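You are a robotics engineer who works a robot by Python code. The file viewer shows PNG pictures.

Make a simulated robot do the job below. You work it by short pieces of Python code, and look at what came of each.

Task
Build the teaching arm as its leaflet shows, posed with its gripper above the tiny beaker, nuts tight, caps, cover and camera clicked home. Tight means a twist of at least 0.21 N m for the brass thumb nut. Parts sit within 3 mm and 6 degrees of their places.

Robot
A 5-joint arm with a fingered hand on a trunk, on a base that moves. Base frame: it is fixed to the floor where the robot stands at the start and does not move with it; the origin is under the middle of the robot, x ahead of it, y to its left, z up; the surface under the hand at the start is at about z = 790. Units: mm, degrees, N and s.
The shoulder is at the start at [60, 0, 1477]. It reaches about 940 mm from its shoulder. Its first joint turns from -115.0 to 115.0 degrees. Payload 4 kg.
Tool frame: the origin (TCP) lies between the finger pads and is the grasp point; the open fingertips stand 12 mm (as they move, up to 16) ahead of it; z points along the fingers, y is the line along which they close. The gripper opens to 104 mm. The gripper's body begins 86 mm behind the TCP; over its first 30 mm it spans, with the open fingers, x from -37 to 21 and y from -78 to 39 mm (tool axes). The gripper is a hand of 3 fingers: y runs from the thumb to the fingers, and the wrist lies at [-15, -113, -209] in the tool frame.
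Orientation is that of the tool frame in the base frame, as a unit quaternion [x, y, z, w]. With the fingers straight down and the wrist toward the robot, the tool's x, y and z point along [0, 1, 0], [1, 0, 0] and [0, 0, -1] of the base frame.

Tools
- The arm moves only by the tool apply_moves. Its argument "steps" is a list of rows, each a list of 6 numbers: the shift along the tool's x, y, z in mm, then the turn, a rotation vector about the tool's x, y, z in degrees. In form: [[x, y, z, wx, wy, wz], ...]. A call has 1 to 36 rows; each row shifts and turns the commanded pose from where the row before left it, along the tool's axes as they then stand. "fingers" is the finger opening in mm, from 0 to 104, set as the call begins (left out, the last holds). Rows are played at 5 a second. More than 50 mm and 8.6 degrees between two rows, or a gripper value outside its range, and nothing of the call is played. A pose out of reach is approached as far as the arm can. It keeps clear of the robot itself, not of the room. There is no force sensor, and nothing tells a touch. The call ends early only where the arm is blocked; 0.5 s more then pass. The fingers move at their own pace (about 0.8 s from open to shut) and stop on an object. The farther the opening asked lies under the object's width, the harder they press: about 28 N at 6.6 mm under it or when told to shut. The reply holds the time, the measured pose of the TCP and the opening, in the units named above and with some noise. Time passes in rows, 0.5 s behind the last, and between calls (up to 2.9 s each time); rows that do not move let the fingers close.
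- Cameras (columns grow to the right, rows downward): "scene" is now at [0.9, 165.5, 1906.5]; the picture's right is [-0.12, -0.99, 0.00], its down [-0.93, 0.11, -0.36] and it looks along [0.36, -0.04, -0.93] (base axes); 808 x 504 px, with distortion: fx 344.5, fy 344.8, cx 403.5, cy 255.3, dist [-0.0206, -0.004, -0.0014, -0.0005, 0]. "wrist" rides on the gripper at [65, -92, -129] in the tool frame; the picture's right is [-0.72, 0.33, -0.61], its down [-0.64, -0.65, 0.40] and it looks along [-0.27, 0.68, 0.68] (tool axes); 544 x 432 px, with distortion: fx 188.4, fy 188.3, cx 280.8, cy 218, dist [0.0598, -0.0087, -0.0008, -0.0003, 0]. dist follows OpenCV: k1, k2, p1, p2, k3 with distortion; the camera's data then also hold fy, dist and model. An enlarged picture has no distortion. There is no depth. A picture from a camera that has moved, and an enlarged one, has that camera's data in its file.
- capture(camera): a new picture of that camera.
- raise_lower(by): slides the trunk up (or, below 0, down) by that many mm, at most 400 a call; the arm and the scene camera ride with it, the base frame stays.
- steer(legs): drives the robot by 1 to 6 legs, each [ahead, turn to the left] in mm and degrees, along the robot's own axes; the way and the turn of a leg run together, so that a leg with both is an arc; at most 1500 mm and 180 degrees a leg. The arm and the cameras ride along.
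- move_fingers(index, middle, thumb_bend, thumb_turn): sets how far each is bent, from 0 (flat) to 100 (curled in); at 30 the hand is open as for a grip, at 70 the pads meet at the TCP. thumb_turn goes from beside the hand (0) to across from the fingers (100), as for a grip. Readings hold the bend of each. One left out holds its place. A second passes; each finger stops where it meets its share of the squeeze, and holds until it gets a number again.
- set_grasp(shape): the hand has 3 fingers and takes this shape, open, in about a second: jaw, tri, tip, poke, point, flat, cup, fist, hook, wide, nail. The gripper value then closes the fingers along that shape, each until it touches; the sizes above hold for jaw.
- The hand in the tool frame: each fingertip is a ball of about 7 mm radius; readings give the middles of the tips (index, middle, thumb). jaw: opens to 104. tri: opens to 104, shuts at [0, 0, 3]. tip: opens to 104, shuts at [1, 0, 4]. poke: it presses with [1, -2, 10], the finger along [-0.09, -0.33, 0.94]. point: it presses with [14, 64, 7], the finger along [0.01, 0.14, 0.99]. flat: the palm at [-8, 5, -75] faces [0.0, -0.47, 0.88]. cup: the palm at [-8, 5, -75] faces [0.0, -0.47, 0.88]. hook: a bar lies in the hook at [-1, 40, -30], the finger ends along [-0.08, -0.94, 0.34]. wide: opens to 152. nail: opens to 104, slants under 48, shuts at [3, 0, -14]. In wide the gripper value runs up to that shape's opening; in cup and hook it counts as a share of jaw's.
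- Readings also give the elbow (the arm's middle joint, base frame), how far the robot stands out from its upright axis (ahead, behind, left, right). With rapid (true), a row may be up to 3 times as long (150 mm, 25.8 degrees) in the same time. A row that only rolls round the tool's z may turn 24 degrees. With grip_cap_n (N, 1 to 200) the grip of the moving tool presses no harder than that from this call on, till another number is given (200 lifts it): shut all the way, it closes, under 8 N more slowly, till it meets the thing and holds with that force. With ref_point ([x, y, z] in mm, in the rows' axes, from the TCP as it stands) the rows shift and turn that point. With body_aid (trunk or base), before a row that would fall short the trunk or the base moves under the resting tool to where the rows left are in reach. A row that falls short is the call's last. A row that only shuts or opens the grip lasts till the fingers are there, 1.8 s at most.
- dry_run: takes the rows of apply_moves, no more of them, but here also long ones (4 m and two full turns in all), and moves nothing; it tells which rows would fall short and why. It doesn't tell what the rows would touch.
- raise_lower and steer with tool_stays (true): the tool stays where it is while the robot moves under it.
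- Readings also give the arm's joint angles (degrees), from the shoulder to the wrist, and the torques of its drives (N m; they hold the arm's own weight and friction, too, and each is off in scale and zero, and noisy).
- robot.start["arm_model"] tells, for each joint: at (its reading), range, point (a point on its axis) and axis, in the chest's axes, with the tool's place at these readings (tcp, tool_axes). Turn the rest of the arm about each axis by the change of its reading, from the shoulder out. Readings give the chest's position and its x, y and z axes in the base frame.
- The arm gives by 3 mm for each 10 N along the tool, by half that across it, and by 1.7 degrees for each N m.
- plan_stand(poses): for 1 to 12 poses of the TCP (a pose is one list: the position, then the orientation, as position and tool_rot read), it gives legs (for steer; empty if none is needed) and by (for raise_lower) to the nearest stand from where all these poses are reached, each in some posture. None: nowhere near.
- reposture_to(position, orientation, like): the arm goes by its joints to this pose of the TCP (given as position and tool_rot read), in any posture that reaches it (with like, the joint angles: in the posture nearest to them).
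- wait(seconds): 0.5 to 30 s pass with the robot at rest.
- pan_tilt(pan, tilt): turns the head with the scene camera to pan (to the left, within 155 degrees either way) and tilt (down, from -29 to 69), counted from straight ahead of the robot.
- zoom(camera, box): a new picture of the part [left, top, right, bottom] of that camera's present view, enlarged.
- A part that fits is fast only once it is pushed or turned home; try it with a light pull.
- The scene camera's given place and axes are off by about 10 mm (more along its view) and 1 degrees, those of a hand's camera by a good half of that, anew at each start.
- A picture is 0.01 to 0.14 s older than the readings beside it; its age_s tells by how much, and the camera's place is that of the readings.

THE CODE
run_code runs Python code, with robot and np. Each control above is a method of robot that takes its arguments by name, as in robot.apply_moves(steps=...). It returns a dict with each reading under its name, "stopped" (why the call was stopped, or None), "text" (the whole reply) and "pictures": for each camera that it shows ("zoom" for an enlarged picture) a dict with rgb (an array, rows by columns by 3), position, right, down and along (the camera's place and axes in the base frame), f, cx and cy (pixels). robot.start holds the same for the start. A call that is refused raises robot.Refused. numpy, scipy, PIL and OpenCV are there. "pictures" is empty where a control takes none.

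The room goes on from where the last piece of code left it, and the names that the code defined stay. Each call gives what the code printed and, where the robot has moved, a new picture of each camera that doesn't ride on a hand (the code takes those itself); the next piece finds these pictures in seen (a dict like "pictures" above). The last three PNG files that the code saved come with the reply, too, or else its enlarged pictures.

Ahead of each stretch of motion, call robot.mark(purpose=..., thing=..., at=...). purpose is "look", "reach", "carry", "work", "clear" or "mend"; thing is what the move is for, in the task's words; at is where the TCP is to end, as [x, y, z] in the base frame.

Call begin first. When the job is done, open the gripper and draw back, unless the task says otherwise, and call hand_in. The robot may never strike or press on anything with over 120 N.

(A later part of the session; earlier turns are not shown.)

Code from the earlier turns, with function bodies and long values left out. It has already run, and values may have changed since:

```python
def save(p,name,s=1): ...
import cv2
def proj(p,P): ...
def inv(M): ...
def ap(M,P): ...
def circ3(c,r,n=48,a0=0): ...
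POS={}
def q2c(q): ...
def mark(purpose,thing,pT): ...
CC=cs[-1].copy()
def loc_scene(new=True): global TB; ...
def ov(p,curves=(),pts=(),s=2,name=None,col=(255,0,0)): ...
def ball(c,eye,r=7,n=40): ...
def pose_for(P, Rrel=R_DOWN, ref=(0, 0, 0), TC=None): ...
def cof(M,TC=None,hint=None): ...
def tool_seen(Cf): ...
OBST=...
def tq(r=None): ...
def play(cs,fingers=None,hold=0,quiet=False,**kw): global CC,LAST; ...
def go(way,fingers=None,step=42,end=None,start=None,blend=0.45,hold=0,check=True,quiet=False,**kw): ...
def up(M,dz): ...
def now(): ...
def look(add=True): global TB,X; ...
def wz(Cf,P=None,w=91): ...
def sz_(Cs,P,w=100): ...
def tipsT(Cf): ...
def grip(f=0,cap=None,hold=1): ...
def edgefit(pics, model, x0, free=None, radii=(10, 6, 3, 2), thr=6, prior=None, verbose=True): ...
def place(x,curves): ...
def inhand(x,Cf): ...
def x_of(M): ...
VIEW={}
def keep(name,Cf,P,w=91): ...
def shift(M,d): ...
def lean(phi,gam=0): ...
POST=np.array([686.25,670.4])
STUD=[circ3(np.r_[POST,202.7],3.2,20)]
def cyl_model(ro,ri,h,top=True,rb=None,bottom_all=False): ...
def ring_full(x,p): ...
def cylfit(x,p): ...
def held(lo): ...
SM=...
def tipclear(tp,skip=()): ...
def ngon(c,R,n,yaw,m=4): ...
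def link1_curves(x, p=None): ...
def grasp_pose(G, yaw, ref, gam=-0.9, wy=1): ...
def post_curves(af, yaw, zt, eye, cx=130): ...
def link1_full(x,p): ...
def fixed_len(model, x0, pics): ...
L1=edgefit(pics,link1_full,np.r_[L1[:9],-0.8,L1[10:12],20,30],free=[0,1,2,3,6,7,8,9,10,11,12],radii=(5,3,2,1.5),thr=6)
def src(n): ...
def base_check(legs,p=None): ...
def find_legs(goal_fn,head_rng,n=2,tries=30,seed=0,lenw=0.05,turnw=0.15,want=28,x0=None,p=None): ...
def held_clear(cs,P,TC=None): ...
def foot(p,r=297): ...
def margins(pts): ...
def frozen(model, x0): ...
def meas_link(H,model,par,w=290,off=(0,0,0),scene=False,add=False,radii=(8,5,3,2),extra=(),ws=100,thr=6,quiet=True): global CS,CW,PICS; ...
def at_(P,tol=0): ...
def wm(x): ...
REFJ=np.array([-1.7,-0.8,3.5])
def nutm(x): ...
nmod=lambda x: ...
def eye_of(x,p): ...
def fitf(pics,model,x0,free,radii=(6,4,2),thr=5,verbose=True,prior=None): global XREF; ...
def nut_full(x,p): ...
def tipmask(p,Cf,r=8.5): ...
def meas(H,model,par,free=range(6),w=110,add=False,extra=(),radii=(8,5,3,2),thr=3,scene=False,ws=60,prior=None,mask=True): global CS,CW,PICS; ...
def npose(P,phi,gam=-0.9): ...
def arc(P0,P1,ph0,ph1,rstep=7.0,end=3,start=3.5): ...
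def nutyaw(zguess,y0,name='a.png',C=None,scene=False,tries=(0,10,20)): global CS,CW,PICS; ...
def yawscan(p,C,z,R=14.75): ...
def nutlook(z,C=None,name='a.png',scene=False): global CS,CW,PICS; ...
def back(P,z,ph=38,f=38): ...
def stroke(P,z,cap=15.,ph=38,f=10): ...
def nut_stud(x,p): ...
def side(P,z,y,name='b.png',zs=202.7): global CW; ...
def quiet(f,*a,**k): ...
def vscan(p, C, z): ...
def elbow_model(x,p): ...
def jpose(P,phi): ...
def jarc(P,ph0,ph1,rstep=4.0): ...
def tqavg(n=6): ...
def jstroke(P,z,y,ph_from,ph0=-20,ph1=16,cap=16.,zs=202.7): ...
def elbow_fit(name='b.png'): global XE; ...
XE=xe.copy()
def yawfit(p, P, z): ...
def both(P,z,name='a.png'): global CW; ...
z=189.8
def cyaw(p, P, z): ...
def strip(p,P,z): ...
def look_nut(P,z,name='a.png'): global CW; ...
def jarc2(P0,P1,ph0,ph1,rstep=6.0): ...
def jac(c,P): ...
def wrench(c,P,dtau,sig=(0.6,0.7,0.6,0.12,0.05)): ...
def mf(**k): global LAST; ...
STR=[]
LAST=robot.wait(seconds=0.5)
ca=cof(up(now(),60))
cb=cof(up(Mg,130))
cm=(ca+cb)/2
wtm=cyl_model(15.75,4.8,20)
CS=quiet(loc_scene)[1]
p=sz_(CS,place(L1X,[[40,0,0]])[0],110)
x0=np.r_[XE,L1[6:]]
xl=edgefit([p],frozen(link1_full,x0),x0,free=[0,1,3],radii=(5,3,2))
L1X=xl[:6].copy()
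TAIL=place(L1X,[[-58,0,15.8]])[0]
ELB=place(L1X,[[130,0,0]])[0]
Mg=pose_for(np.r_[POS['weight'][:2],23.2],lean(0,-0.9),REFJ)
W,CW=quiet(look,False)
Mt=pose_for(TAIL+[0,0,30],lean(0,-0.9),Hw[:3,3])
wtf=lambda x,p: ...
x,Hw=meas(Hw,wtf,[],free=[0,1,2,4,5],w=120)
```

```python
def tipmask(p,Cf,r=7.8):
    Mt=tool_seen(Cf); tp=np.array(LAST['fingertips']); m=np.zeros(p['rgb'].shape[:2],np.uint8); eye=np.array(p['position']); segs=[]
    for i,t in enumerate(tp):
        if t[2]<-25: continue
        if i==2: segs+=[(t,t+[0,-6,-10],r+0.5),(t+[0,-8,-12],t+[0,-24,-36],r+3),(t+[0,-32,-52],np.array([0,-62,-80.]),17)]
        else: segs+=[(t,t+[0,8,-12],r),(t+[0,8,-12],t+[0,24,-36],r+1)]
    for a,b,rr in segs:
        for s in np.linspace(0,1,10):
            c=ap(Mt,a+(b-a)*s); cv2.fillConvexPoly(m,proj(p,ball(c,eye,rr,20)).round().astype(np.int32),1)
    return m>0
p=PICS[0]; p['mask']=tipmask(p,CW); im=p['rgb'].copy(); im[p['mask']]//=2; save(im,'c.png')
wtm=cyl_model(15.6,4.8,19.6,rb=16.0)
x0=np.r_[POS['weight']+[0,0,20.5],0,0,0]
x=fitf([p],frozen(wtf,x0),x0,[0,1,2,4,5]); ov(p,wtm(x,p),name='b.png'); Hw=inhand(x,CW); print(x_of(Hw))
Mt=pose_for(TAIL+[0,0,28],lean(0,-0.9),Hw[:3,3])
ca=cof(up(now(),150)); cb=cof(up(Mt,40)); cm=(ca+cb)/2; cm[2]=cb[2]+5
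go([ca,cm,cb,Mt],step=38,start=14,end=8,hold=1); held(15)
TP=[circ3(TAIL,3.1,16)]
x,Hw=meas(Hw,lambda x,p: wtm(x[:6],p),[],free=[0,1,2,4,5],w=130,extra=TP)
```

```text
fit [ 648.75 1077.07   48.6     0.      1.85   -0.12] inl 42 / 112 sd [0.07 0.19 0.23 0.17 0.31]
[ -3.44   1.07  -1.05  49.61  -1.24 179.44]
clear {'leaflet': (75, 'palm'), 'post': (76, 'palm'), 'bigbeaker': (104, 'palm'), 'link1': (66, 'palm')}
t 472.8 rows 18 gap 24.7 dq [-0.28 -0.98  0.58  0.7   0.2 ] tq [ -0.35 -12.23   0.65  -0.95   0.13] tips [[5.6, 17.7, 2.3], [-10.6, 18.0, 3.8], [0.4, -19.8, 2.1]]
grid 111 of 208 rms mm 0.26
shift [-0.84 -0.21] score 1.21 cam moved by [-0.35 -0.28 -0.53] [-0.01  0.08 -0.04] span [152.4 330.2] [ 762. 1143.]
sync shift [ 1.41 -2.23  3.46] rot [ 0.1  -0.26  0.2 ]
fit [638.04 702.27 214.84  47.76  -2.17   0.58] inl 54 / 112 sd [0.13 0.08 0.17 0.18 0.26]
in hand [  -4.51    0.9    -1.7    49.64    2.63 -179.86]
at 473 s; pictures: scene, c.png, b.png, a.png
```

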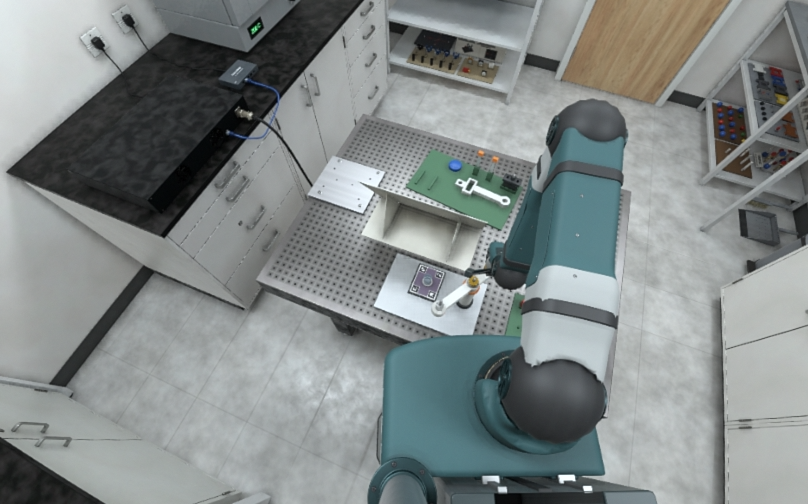

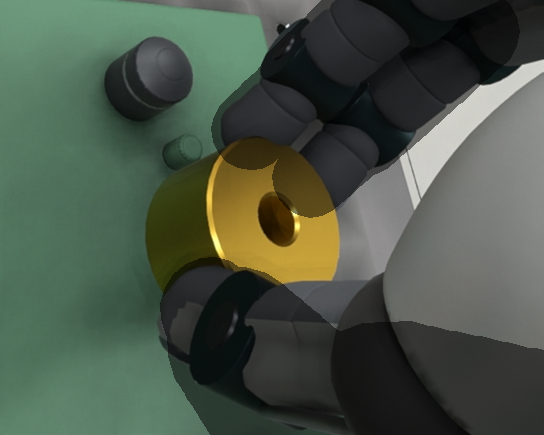

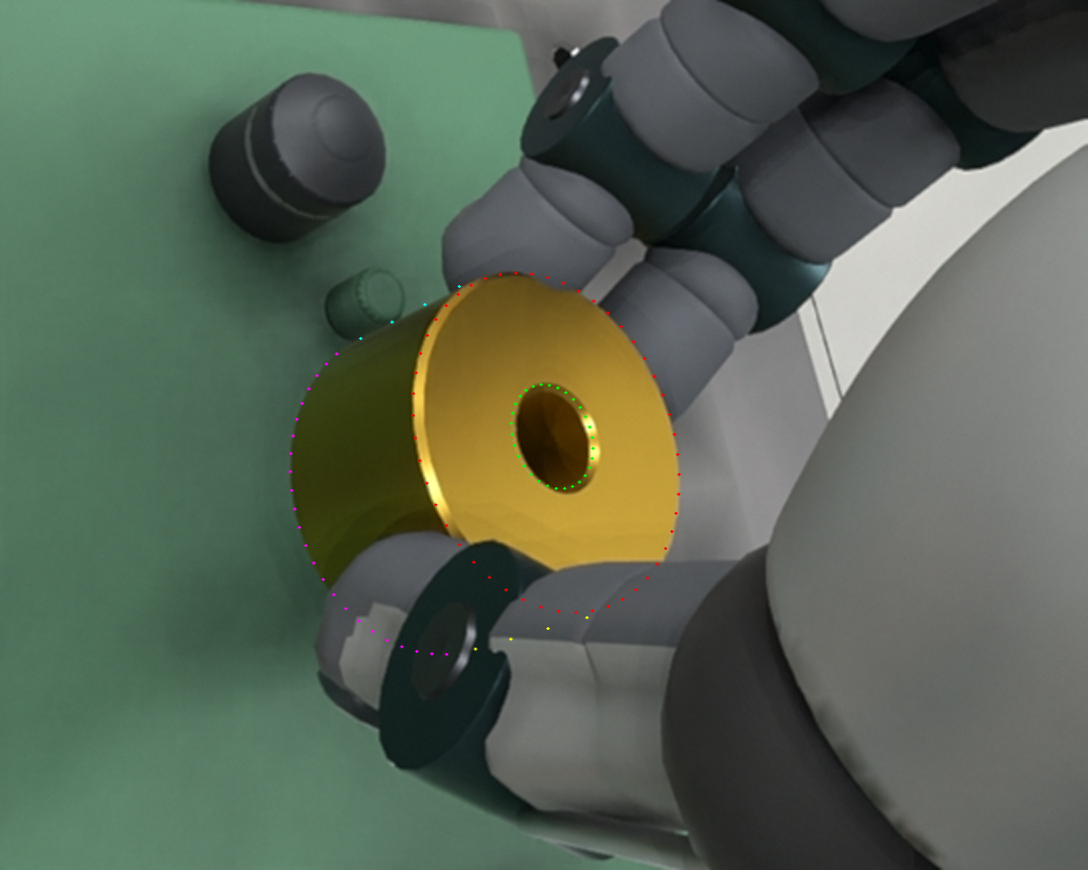

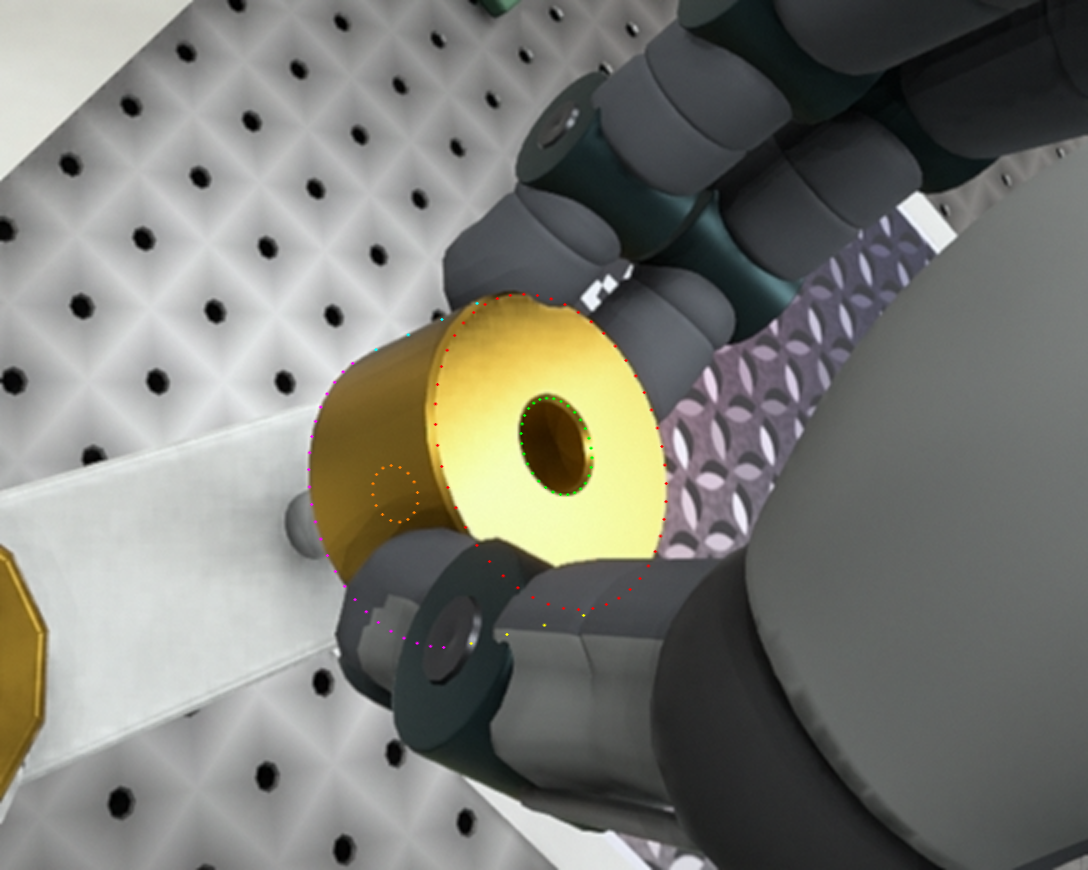

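```python
p=PICS[0]; Mt_=tool_seen(CW); x0=x.copy(); x0[2]=ap(Mt_,[-3,0,-2.2])[2]
wtm=cyl_model(15.8,4.9,19.6,rb=16.0)
for pr in (None,):
    xa=fitf([p],frozen(lambda x,p: wtm(x,p),x0),x0,[0,1,4,5]); bot=place(xa,[[0,0,-20]])[0]; print(xa,bot,ap(inv(Mt_),bot))
ov(p,wtm(xa,p)+TP,name='b.png')
Hb=ap(inv(now()),bot)
M1=pose_for(TAIL+[0,0,2],lean(0,-0.9),Hb); M2=pose_for(TAIL+[0,0,-6],lean(0,-0.9),Hb)
Hw=inhand(xa,CW)
go([M1,M2],step=5,end=4,hold=1,check=False); held(15)
x,Hw1=meas(Hw,lambda x,p: wtm(x[:6],p),[],free=[0,1,2,4,5],w=130,extra=TP)
```

```text
fit [638.29 702.05 215.33  47.76  -2.84   0.06] inl 54 / 112 sd [0.04 0.04 0.19 0.28]
[638.29 702.05 215.33  47.76  -2.84   0.06] [639.01 701.37 195.35] [-3.48 -0.16 17.78]
t 474.4 rows 5 gap 23.9 dq [-0.39 -0.88  0.7   0.48  0.2 ] tq [  0.05 -11.13   1.16  -0.61   0.07] tips [[5.6, 17.7, 2.3], [-10.6, 18.0, 3.8], [0.4, -19.8, 2.1]]
grid 105 of 210 rms mm 0.23
shift [-0.26  0.3 ] score 1.22 cam moved by [-0.68 -0.17 -0.29] [ 0.02  0.02 -0.06] span [152.4 330.2] [ 762. 1143.]
sync shift [ 2.17 -3.07  3.49] rot [ 0.03 -0.23  0.24]
fit [638.31 700.28 203.44  47.79   1.86   0.11] inl 52 / 112 sd [0.17 0.1  0.23 0.18 0.22]
in hand [ -2.94  -0.64  -3.58  49.6   -1.43 179.59]
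at 474 s; pictures: scene, b.png, a.png
```

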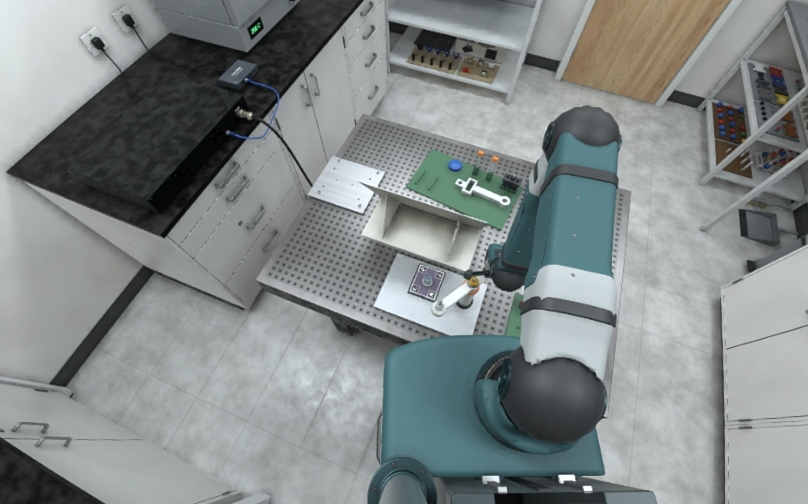

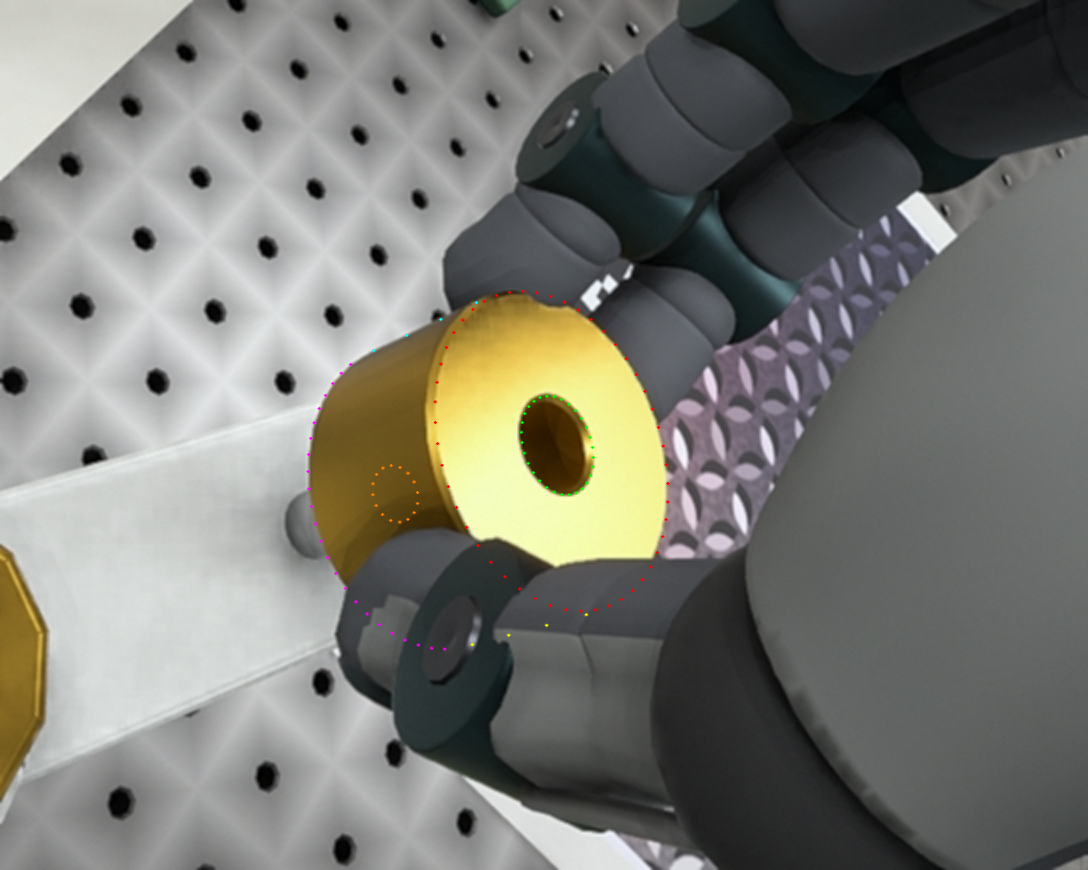

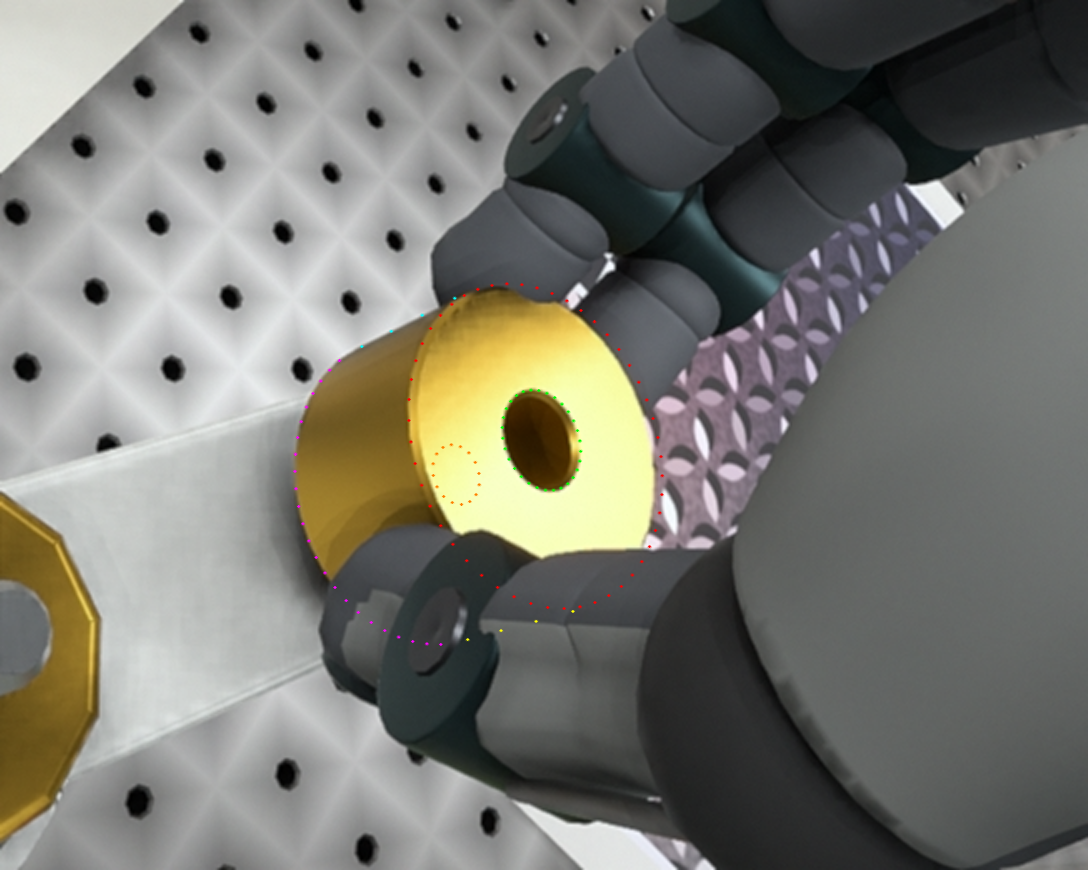

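```python
go([shift(now(),[-0.5,0.3,-10.8])],step=5,end=3,check=False); held(15)
mark('clear','brass weight',up(now(),50)[:3,3])
play([CC],fingers=42,hold=1)
W,CW=quiet(look,False); p=wz(CW,TAIL,130); p['mask']=tipmask(p,CW); x0=np.r_[TAIL[:2],192,0,0,0]
x=fitf([p],frozen(lambda x,p: wtm(x,p),x0),x0,[0,1,2]); ov(p,wtm(x,p)+TP,name='a.png')
ov(VIEW['S_ringA'][-1],[circ3(POS['ringA'],25.5)],s=1.5,name='b.png'); print(SM)
```

```text
t 475.2 rows 3 gap 23.9 dq [-0.46 -0.96  0.82  0.44  0.26] tq [ -0.21 -11.88   0.77  -0.83   0.1 ] tips [[5.6, 17.7, 2.3], [-10.6, 18.0, 3.8], [0.2, -20.3, 3.4]]
t 476.4 rows 1 gap 42.9 dq [-0.46 -0.96  0.82  0.34  0.26] tq [ -0.26 -11.73   0.41  -0.71   0.1 ] tips [[6.4, 28.8, 4.5], [-11.1, 27.6, 3.1], [0.4, -29.2, 2.7]]
fit [636.1  701.11 190.57   0.     0.     0.  ] inl 79 / 112 sd [0.11 0.07 0.14]
{'nutB': 15, 'cam': 13, 'washB': 18, 'washA': 18, 'ringA': 26, 'weight': 16, 'capB': 8, 'capA': 8, 'nutA': 15, 'bigpeg1': 10, 'bigpeg2': 10, 'bigpeg3': 10, 'peg1': 3.3, 'peg2': 3.3, 'peg3': 3.3, 'peg4': 3.3}
at 476 s; pictures: scene, a.png, b.png
```

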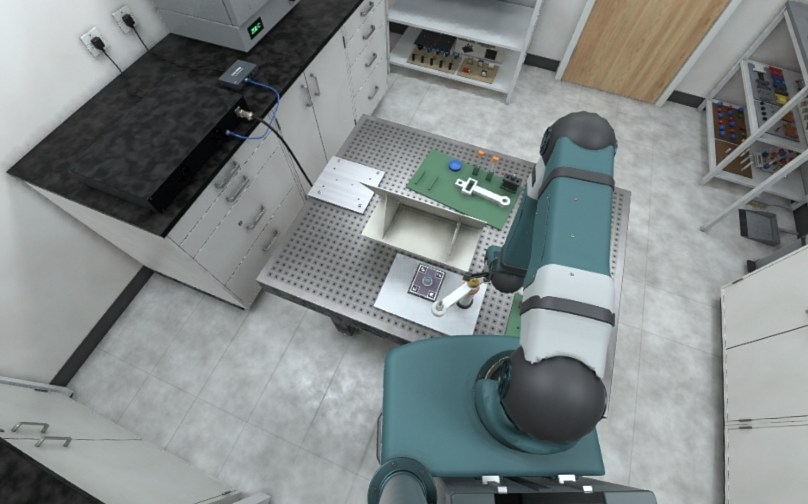

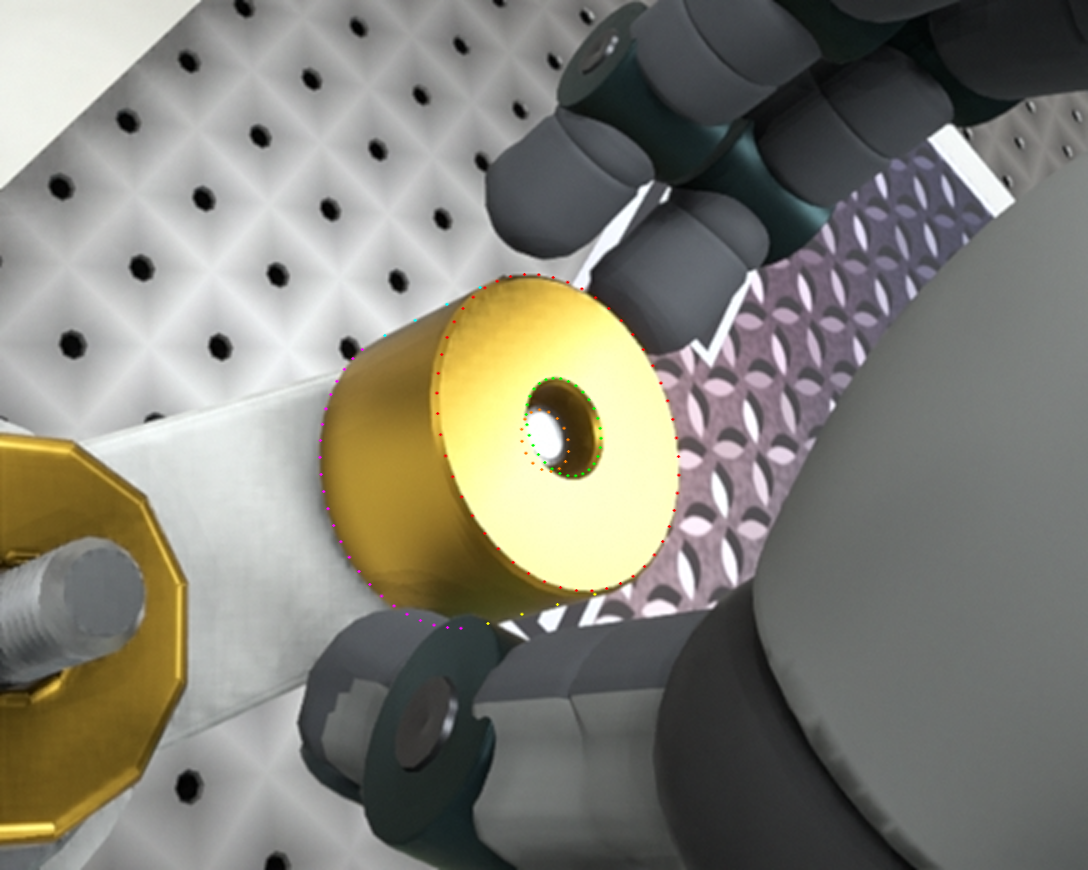

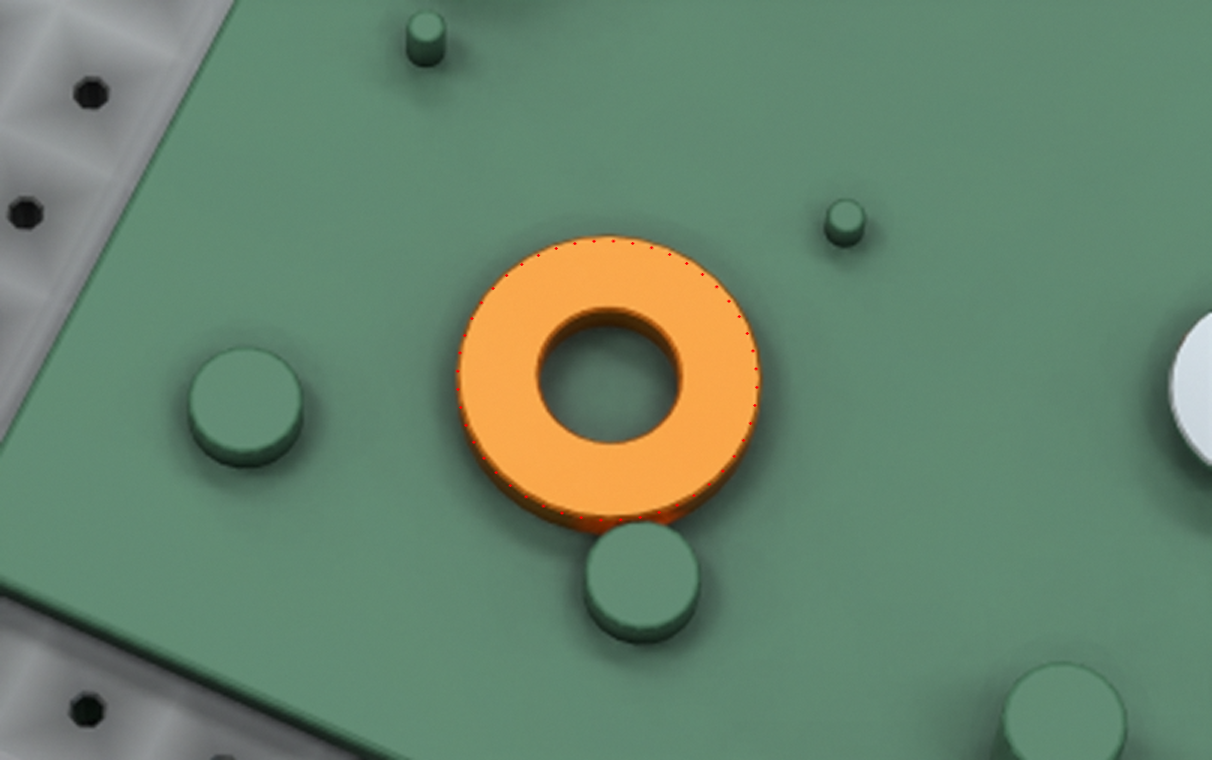

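```python
OBST['link1']=np.vstack([place(L1X,[[(a,b,z) for a in range(-70,151,12) for b in (-13,13) for z in (0,-24)]+[(130,0,z) for z in range(0,59,8)]+[(130+11*np.cos(a),11*np.sin(a),24) for a in range(6)]+[(-58+16*np.cos(a),16*np.sin(a),19) for a in range(6)]])[0]])
for k in ('weight','nutB'): SM.pop(k,None)
SM['washB']=10
REFR=np.array([-2,-0.7,3.5]); Mg=pose_for(np.r_[POS['ringA'][:2],18.2],lean(0,-0.9),REFR)
tipclear(ap(Mg,[[6,37,3.5],[-11,37,3.5],[0,-38,3]]),skip=('ringA',))
mark('reach','orange ring',Mg[:3,3])
ca=cof(up(now(),60)); cb=cof(up(Mg,190))
go([ca,cb,up(Mg,18)],fingers=60,step=45,start=14,end=10,hold=1)
W,CW=look()
p=keep('ringA',CW,POS['ringA'],130); p['mask']=tipmask(p,CW)
rm=cyl_model(25.6,12.3,7.4,rb=26); x0=np.r_[POS['ringA'],0,0,0]
x=fitf([p,VIEW['S_ringA'][-1]],frozen(lambda x,p: rm(x,p),x0),x0,[0,1,2]); ov(p,rm(x,p),name='a.png'); print(tipsT(CW))
```

```text
tip [715. 932.  19.] peg1 10.7
tip [724. 947.  19.] peg1 14.5
tip [783. 898.  18.] bigpeg2 22.8
clear {'leaflet': (72, 'palm'), 'post': (55, 'palm'), 'link1': (38, 'palm')}
t 479.1 rows 13 gap 58.3 dq [-0.12 -0.66  1.35 -0.8  -0.3 ] tq [ -0.24 -10.6    2.04  -0.83   0.07] tips [[5.8, 37.5, 5.0], [-11.3, 37.8, 3.2], [0.5, -37.9, 3.1]]
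grid 36 of 36 rms mm 0.18
shift [-0.53 -0.41] score 2.00 cam moved by [-0.72 -0.32 -0.12] [-0.   -0.03  0.05] span [508.  736.6] [ 838.2 1066.8]
sync shift [ 3.14 -1.62  4.15] rot [ 0.19 -0.15  0.36]
fit [751.23 919.72  16.29   0.     0.     0.  ] inl 166 / 224 sd [0.03 0.03 0.05]
[[715.21 934.59  35.79]
 [723.8  949.37  37.67]
 [782.52 900.17  36.57]]
at 479 s; pictures: scene, a.png
```

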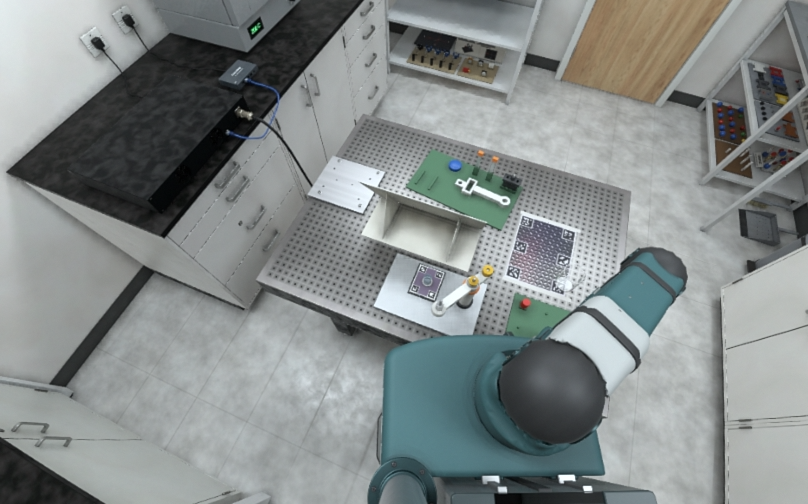

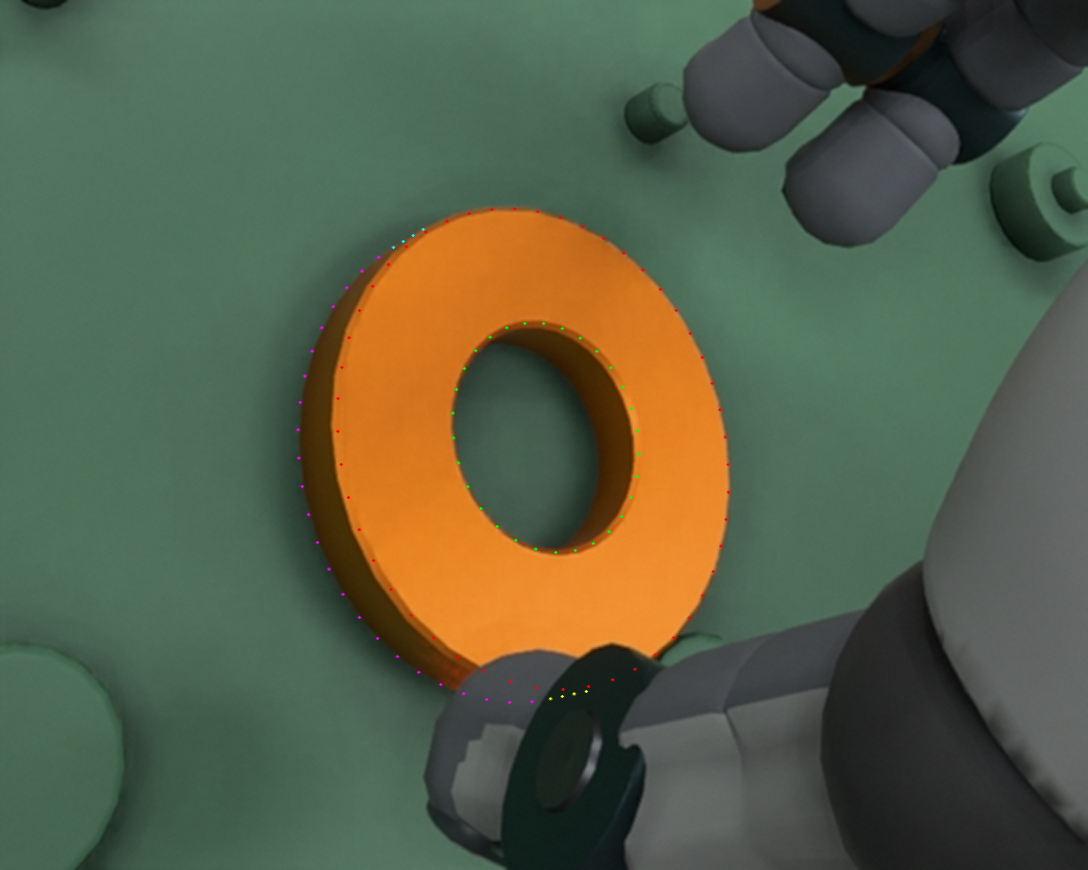

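```python
POS['ringA']=x[:3].copy(); Mg=pose_for(np.r_[POS['ringA'][:2],18.2],lean(0,-0.9),REFR)
go([Mg],step=10,end=4)
grip(36,cap=3,hold=4)
go([up(now(),-7)],step=4,end=3,check=False)
W,CW=quiet(look,False); print(tipsT(CW)); Hr=inhand(np.r_[POS['ringA'],0,0,0],CW); print(x_of(Hr))
mark('carry','orange ring',np.r_[POS['washA'][:2],24])
go([up(Mg,17)],step=7,end=5,start=4,check=False); held(35)
rmf=lambda x,p: rm(x[:6],p)
x,Hr=meas(Hr,rmf,[],free=[0,1,2,4,5],w=130)
```

```text
clear {}
t 480.2 rows 3 gap 58.3 dq [-0.08 -0.52  1.39 -0.88  0.  ] tq [ 0.5  -9.88  1.57 -0.64  0.03] tips [[5.8, 37.5, 5.0], [-11.3, 37.8, 3.2], [0.5, -37.9, 3.1]]
t 482.3 rows 4 gap 44.9 dq [-0.18 -0.62  1.19 -0.58  0.  ] tq [ 0.   -9.94  1.71 -0.8   0.  ] tips [[6.2, 28.6, 4.8], [-10.4, 29.2, 3.2], [0.3, -31.1, 3.1]]
t 483.1 rows 3 gap 45.1 dq [-0.18 -1.74  2.44 -0.2   0.1 ] tq [-0.72 -7.32  0.23  0.67 -0.15] tips [[6.2, 28.6, 4.8], [-10.4, 29.2, 3.2], [0.3, -31.1, 3.1]]
[[721.3  927.51  15.71]
 [729.34 942.05  17.31]
 [775.53 901.84  16.94]]
[ -2.53  -1.07   3.99  59.02   0.21 179.6 ]
t 484.4 rows 4 gap 38.9 dq [-0.23 -0.72  1.19 -0.58  0.11] tq [-0.32 -9.98  1.72 -0.7   0.08] tips [[6.2, 26.2, 4.2], [-11.0, 26.7, 3.8], [1.1, -26.1, 3.0]]
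grid 36 of 36 rms mm 0.18
shift [-0.9  -1.23] score 2.00 cam moved by [-1.18 -1.04 -0.04] [-0.02 -0.06  0.08] span [508.  736.6] [ 838.2 1041.4]
sync shift [-0.45 -0.22  4.46] rot [-0.   -0.04  0.2 ]
fit [749.05 925.84  22.02  -0.01  15.73   1.71] inl 25 / 112 sd [0.13 0.22 0.33 1.04 1.04]
in hand [  -6.08    2.68   11.06   58.83  -15.2  -179.01]
at 484 s; pictures: scene, a.png
```

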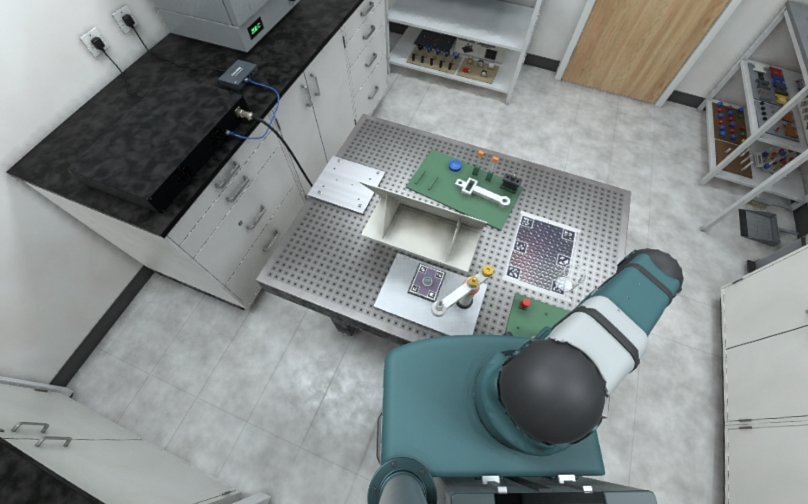

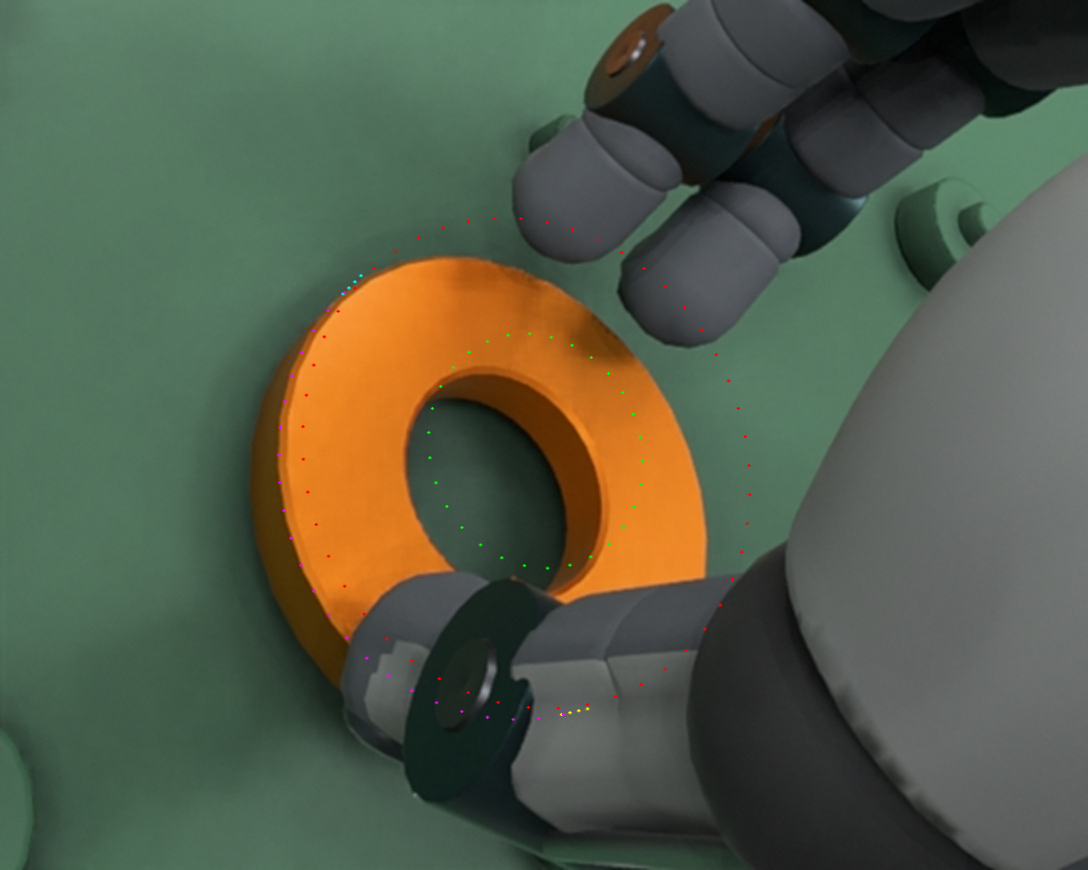

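```python
p=wz(CW,POS['ringA'],160); p['mask']=tipmask(p,CW)
x0=np.r_[POS['ringA'],0,0,0]
for g in (x0,x0+[3,-2,3,0,8,0],x0+[0,0,2,0,5,-5]):
    x=fitf([p],frozen(rmf,g),g,[0,1,2,4,5],radii=(20,12,8,4,2))
x=fitf([p],frozen(rmf,x0),x0,[0,1],radii=(20,12,8,4,2)); ov(p,rm(x,p)+[circ3(POS['bigpeg1'],10)],name='a.png')
print(tipsT(CW))
```

```text
fit [752.18 923.73  19.3    0.     6.31  -5.73] inl 60 / 112 sd [0.13 0.22 0.33 0.29 0.31]
fit [752.12 923.91  19.06   0.     6.52  -5.74] inl 57 / 112 sd [0.16 0.28 0.4  0.35 0.33]
fit [752.21 923.66  19.39   0.     6.25  -5.71] inl 57 / 112 sd [0.16 0.28 0.4  0.34 0.36]
fit [751.8  925.12  16.29   0.     0.     0.  ] inl 38 / 112 sd [0.05 0.07]
[[722.65 927.35  29.22]
 [731.09 942.35  29.66]
 [770.13 904.79  29.64]]
at 484 s; pictures: a.png
```

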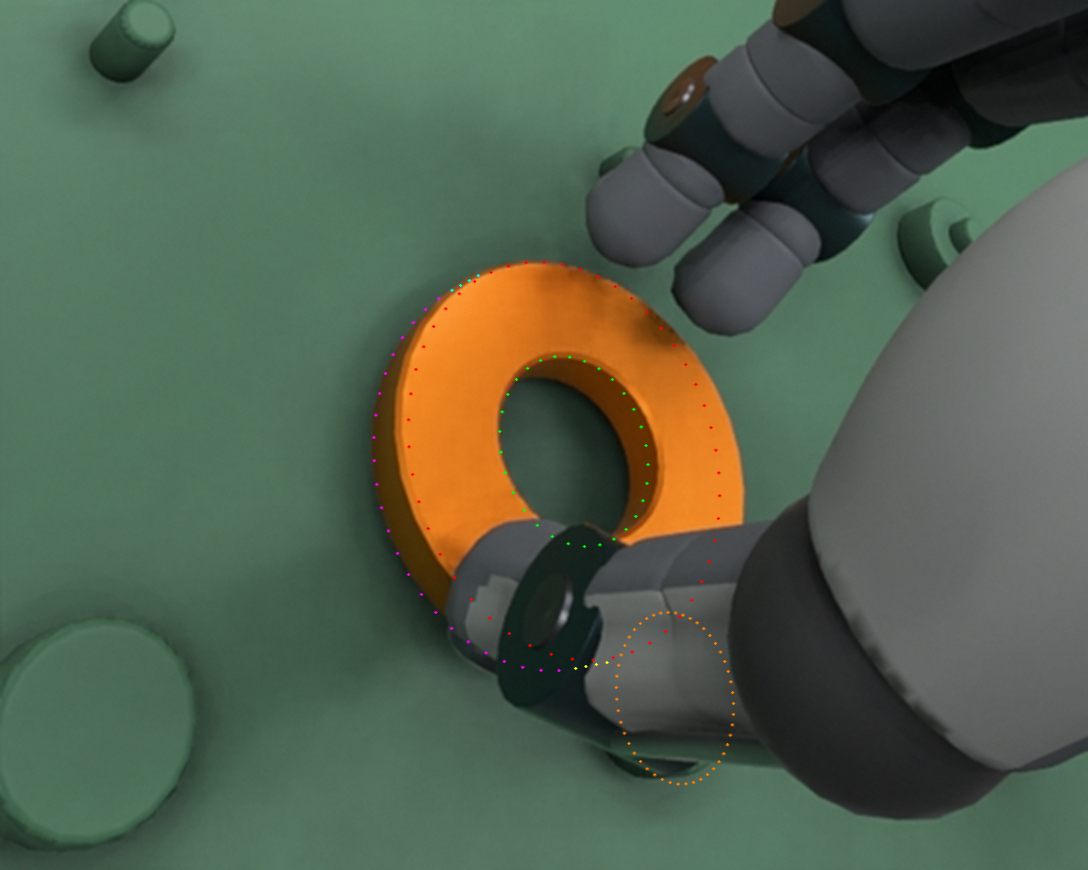

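```python
g=x0+[1,4,3,0,6.3,-5.7]; xr=fitf([p],frozen(rmf,g),g,[0,1,2,4,5],radii=(4,2)); cm_=place(xr,[[0,0,-2.5]])[0]; print(cm_)
Mg=pose_for(np.r_[cm_[:2]+[0.3,-0.2],16.9],lean(-1,1.2),REFR); print(ap(Mg,[[6,30,4.2],[-11,30,3.5],[0,-31,3]]))
tipclear(ap(Mg,[[6,36,3.5],[-11,36,3.5],[0,-37,3]]),skip=('ringA',))
mark('mend','orange ring',Mg[:3,3])
play([CC,cof(up(Mg,13))],fingers=58,hold=1)
go([Mg],step=7,end=3,hold=1,check=False)
W,CW=quiet(look,False); print(tipsT(CW)); p=wz(CW,xr[:3],140); p['mask']=tipmask(p,CW); xr2=fitf([p],frozen(rmf,xr),xr,[0,1,4,5],radii=(6,4,2)); ov(p,rm(xr2,p),name='a.png')
```

```text
fit [752.16 923.7   19.32   0.     6.26  -5.75] inl 55 / 112 sd [0.14 0.26 0.37 0.33 0.33]
[752.41 923.97  16.84]
[[722.22 932.44  15.42]
 [730.81 947.09  16.41]
 [777.8  906.69  18.  ]]
tip [717. 935.  16.] peg1 9.7
tip [726. 950.  16.] peg1 16.7
tip [783. 904.  18.] bigpeg1 25.9
t 485.3 rows 2 gap 56.0 dq [-0.29 -0.79  1.23 -0.62 -0.09] tq [  0.02 -10.1    1.66  -0.72   0.09] tips [[5.4, 35.9, 3.3], [-11.7, 35.5, 4.0], [0.3, -36.0, 2.3]]
t 486.3 rows 4 gap 55.9 dq [-0.29 -0.77  1.4  -0.82 -0.09] tq [-0.96 -9.88  1.64 -0.47  0.1 ] tips [[5.4, 35.9, 3.3], [-11.7, 35.5, 4.0], [0.3, -36.0, 2.3]]
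[[717.72 934.92  16.93]
 [726.65 949.52  16.57]
 [782.46 903.29  19.29]]
fit [752.05 923.82  19.32   0.     6.47  -6.01] inl 65 / 112 sd [0.03 0.03 0.13 0.2 ]
at 486 s; pictures: scene, a.png
```

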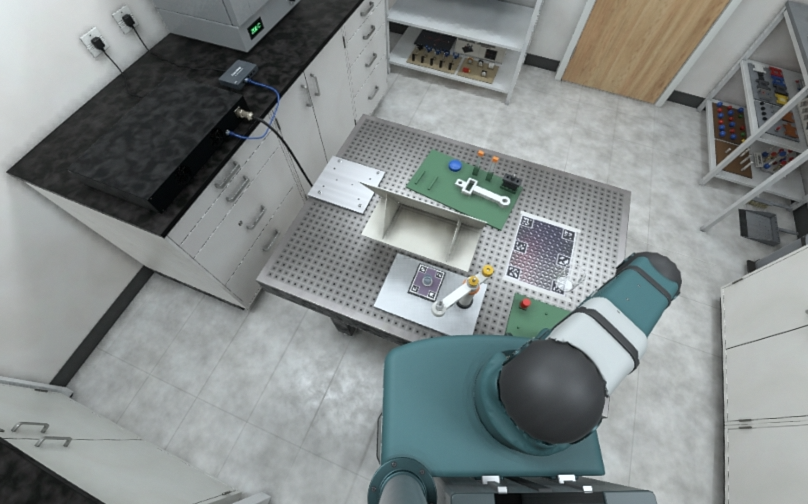

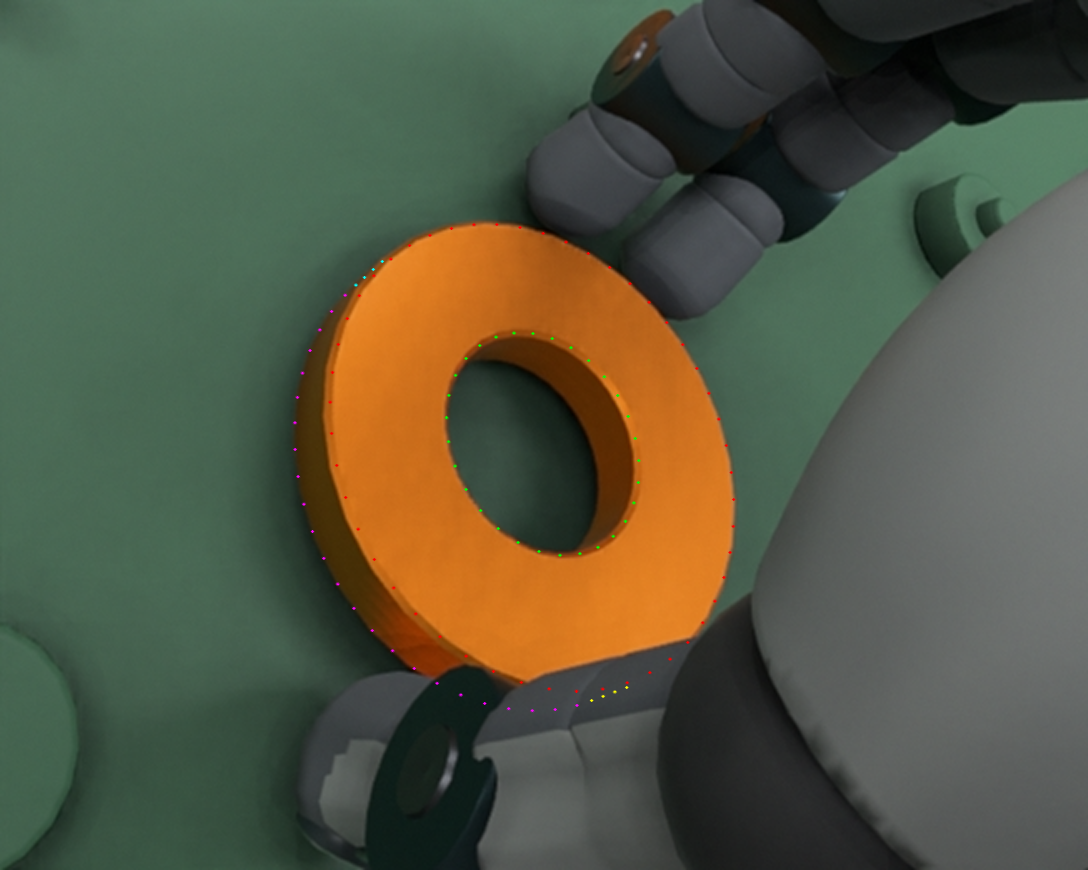

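```python
play([CC,cof(up(now(),-2))],fingers=36,hold=5,grip_cap_n=4.)
W,CW=quiet(look,False); print(tipsT(CW)); p=wz(CW,xr[:3],140); p['mask']=tipmask(p,CW); xr2=fitf([p],frozen(rmf,xr2),xr2,[0,1,2,4,5],radii=(6,4,2)); ov(p,rm(xr2,p),name='b.png'); Hr=inhand(xr2,CW); print(x_of(Hr))
print(ap(inv(Hr),LAST['fingertips']))
```

```text
t 487.9 rows 6 gap 45.7 dq [-0.29 -0.99  1.64 -1.03  0.11] tq [-0.22 -7.66  3.09  0.88 -0.15] tips [[5.9, 31.3, 3.7], [-11.0, 29.4, 4.9], [0.3, -31.3, 4.0]]
[[719.98 933.19  16.65]
 [730.14 946.85  15.79]
 [776.9  906.54  17.29]]
fit [750.51 924.84  19.04   0.     5.47  -7.74] inl 59 / 112 sd [0.09 0.18 0.23 0.33 0.34]
[ -2.28   0.68   1.88  59.92  -4.94 173.45]
[[-30.68   8.08   0.98]
 [-20.9   21.6   -2.54]
 [ 26.15 -18.38  -3.55]]
at 488 s; pictures: scene, b.png
```

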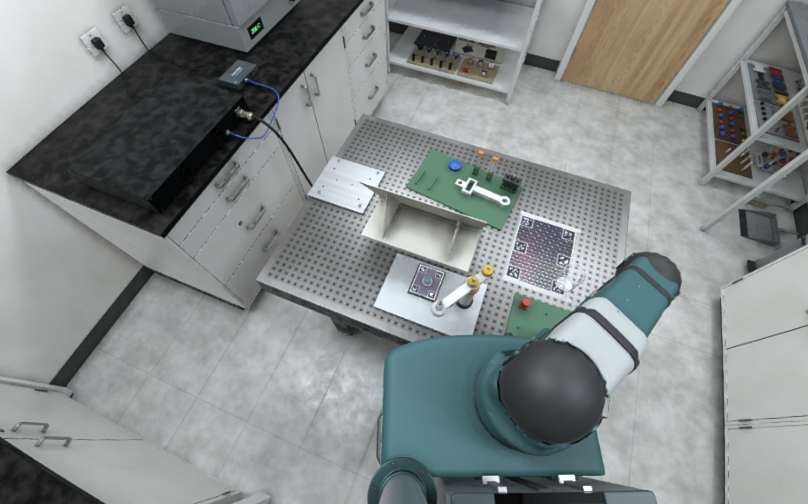

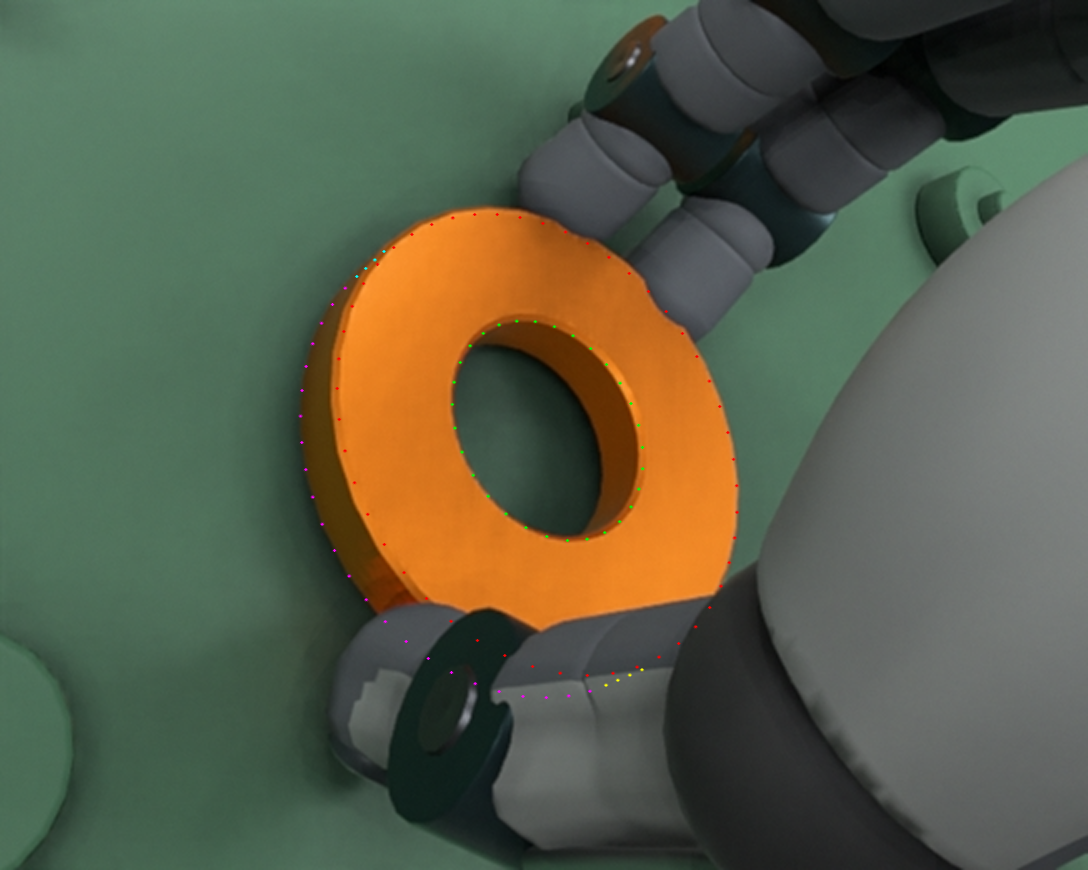

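```python
mark('mend','orange ring',np.r_[POS['washA'][:2],24])
go([up(now(),16)],step=6,end=5,start=4,check=False); held(41)
x,Hr=meas(Hr,rmf,[],free=[0,1,2,4,5],w=140,radii=(12,8,4,2)); print(ap(inv(Hr),LAST['fingertips']))
```

```text
t 488.8 rows 3 gap 43.5 dq [-0.29 -0.83  1.32 -0.37 -0.09] tq [  0.   -10.6    1.94  -0.64   0.1 ] tips [[6.1, 28.9, 4.4], [-10.1, 28.2, 4.3], [0.3, -31.3, 4.0]]
grid 40 of 43 rms mm 0.21
shift [-0.11 -0.03] score 1.92 cam moved by [ 0.1   0.45 -0.05] [ 0.01 -0.01  0.14] span [482.6 736.6] [ 838.2 1066.8]
sync shift [ 0.01 -0.94  4.78] rot [ 0.05 -0.2   0.35]
fit [752.39 924.81  31.31   0.14   8.38  -5.82] inl 61 / 112 sd [0.06 0.13 0.18 0.29 0.4 ]
in hand [ -3.15   0.85   3.4   60.01  -8.07 175.94]
[[-28.98   5.81   0.22]
 [-20.43  19.37  -2.21]
 [ 26.2  -18.95   0.23]]
at 489 s; pictures: scene, a.png
```

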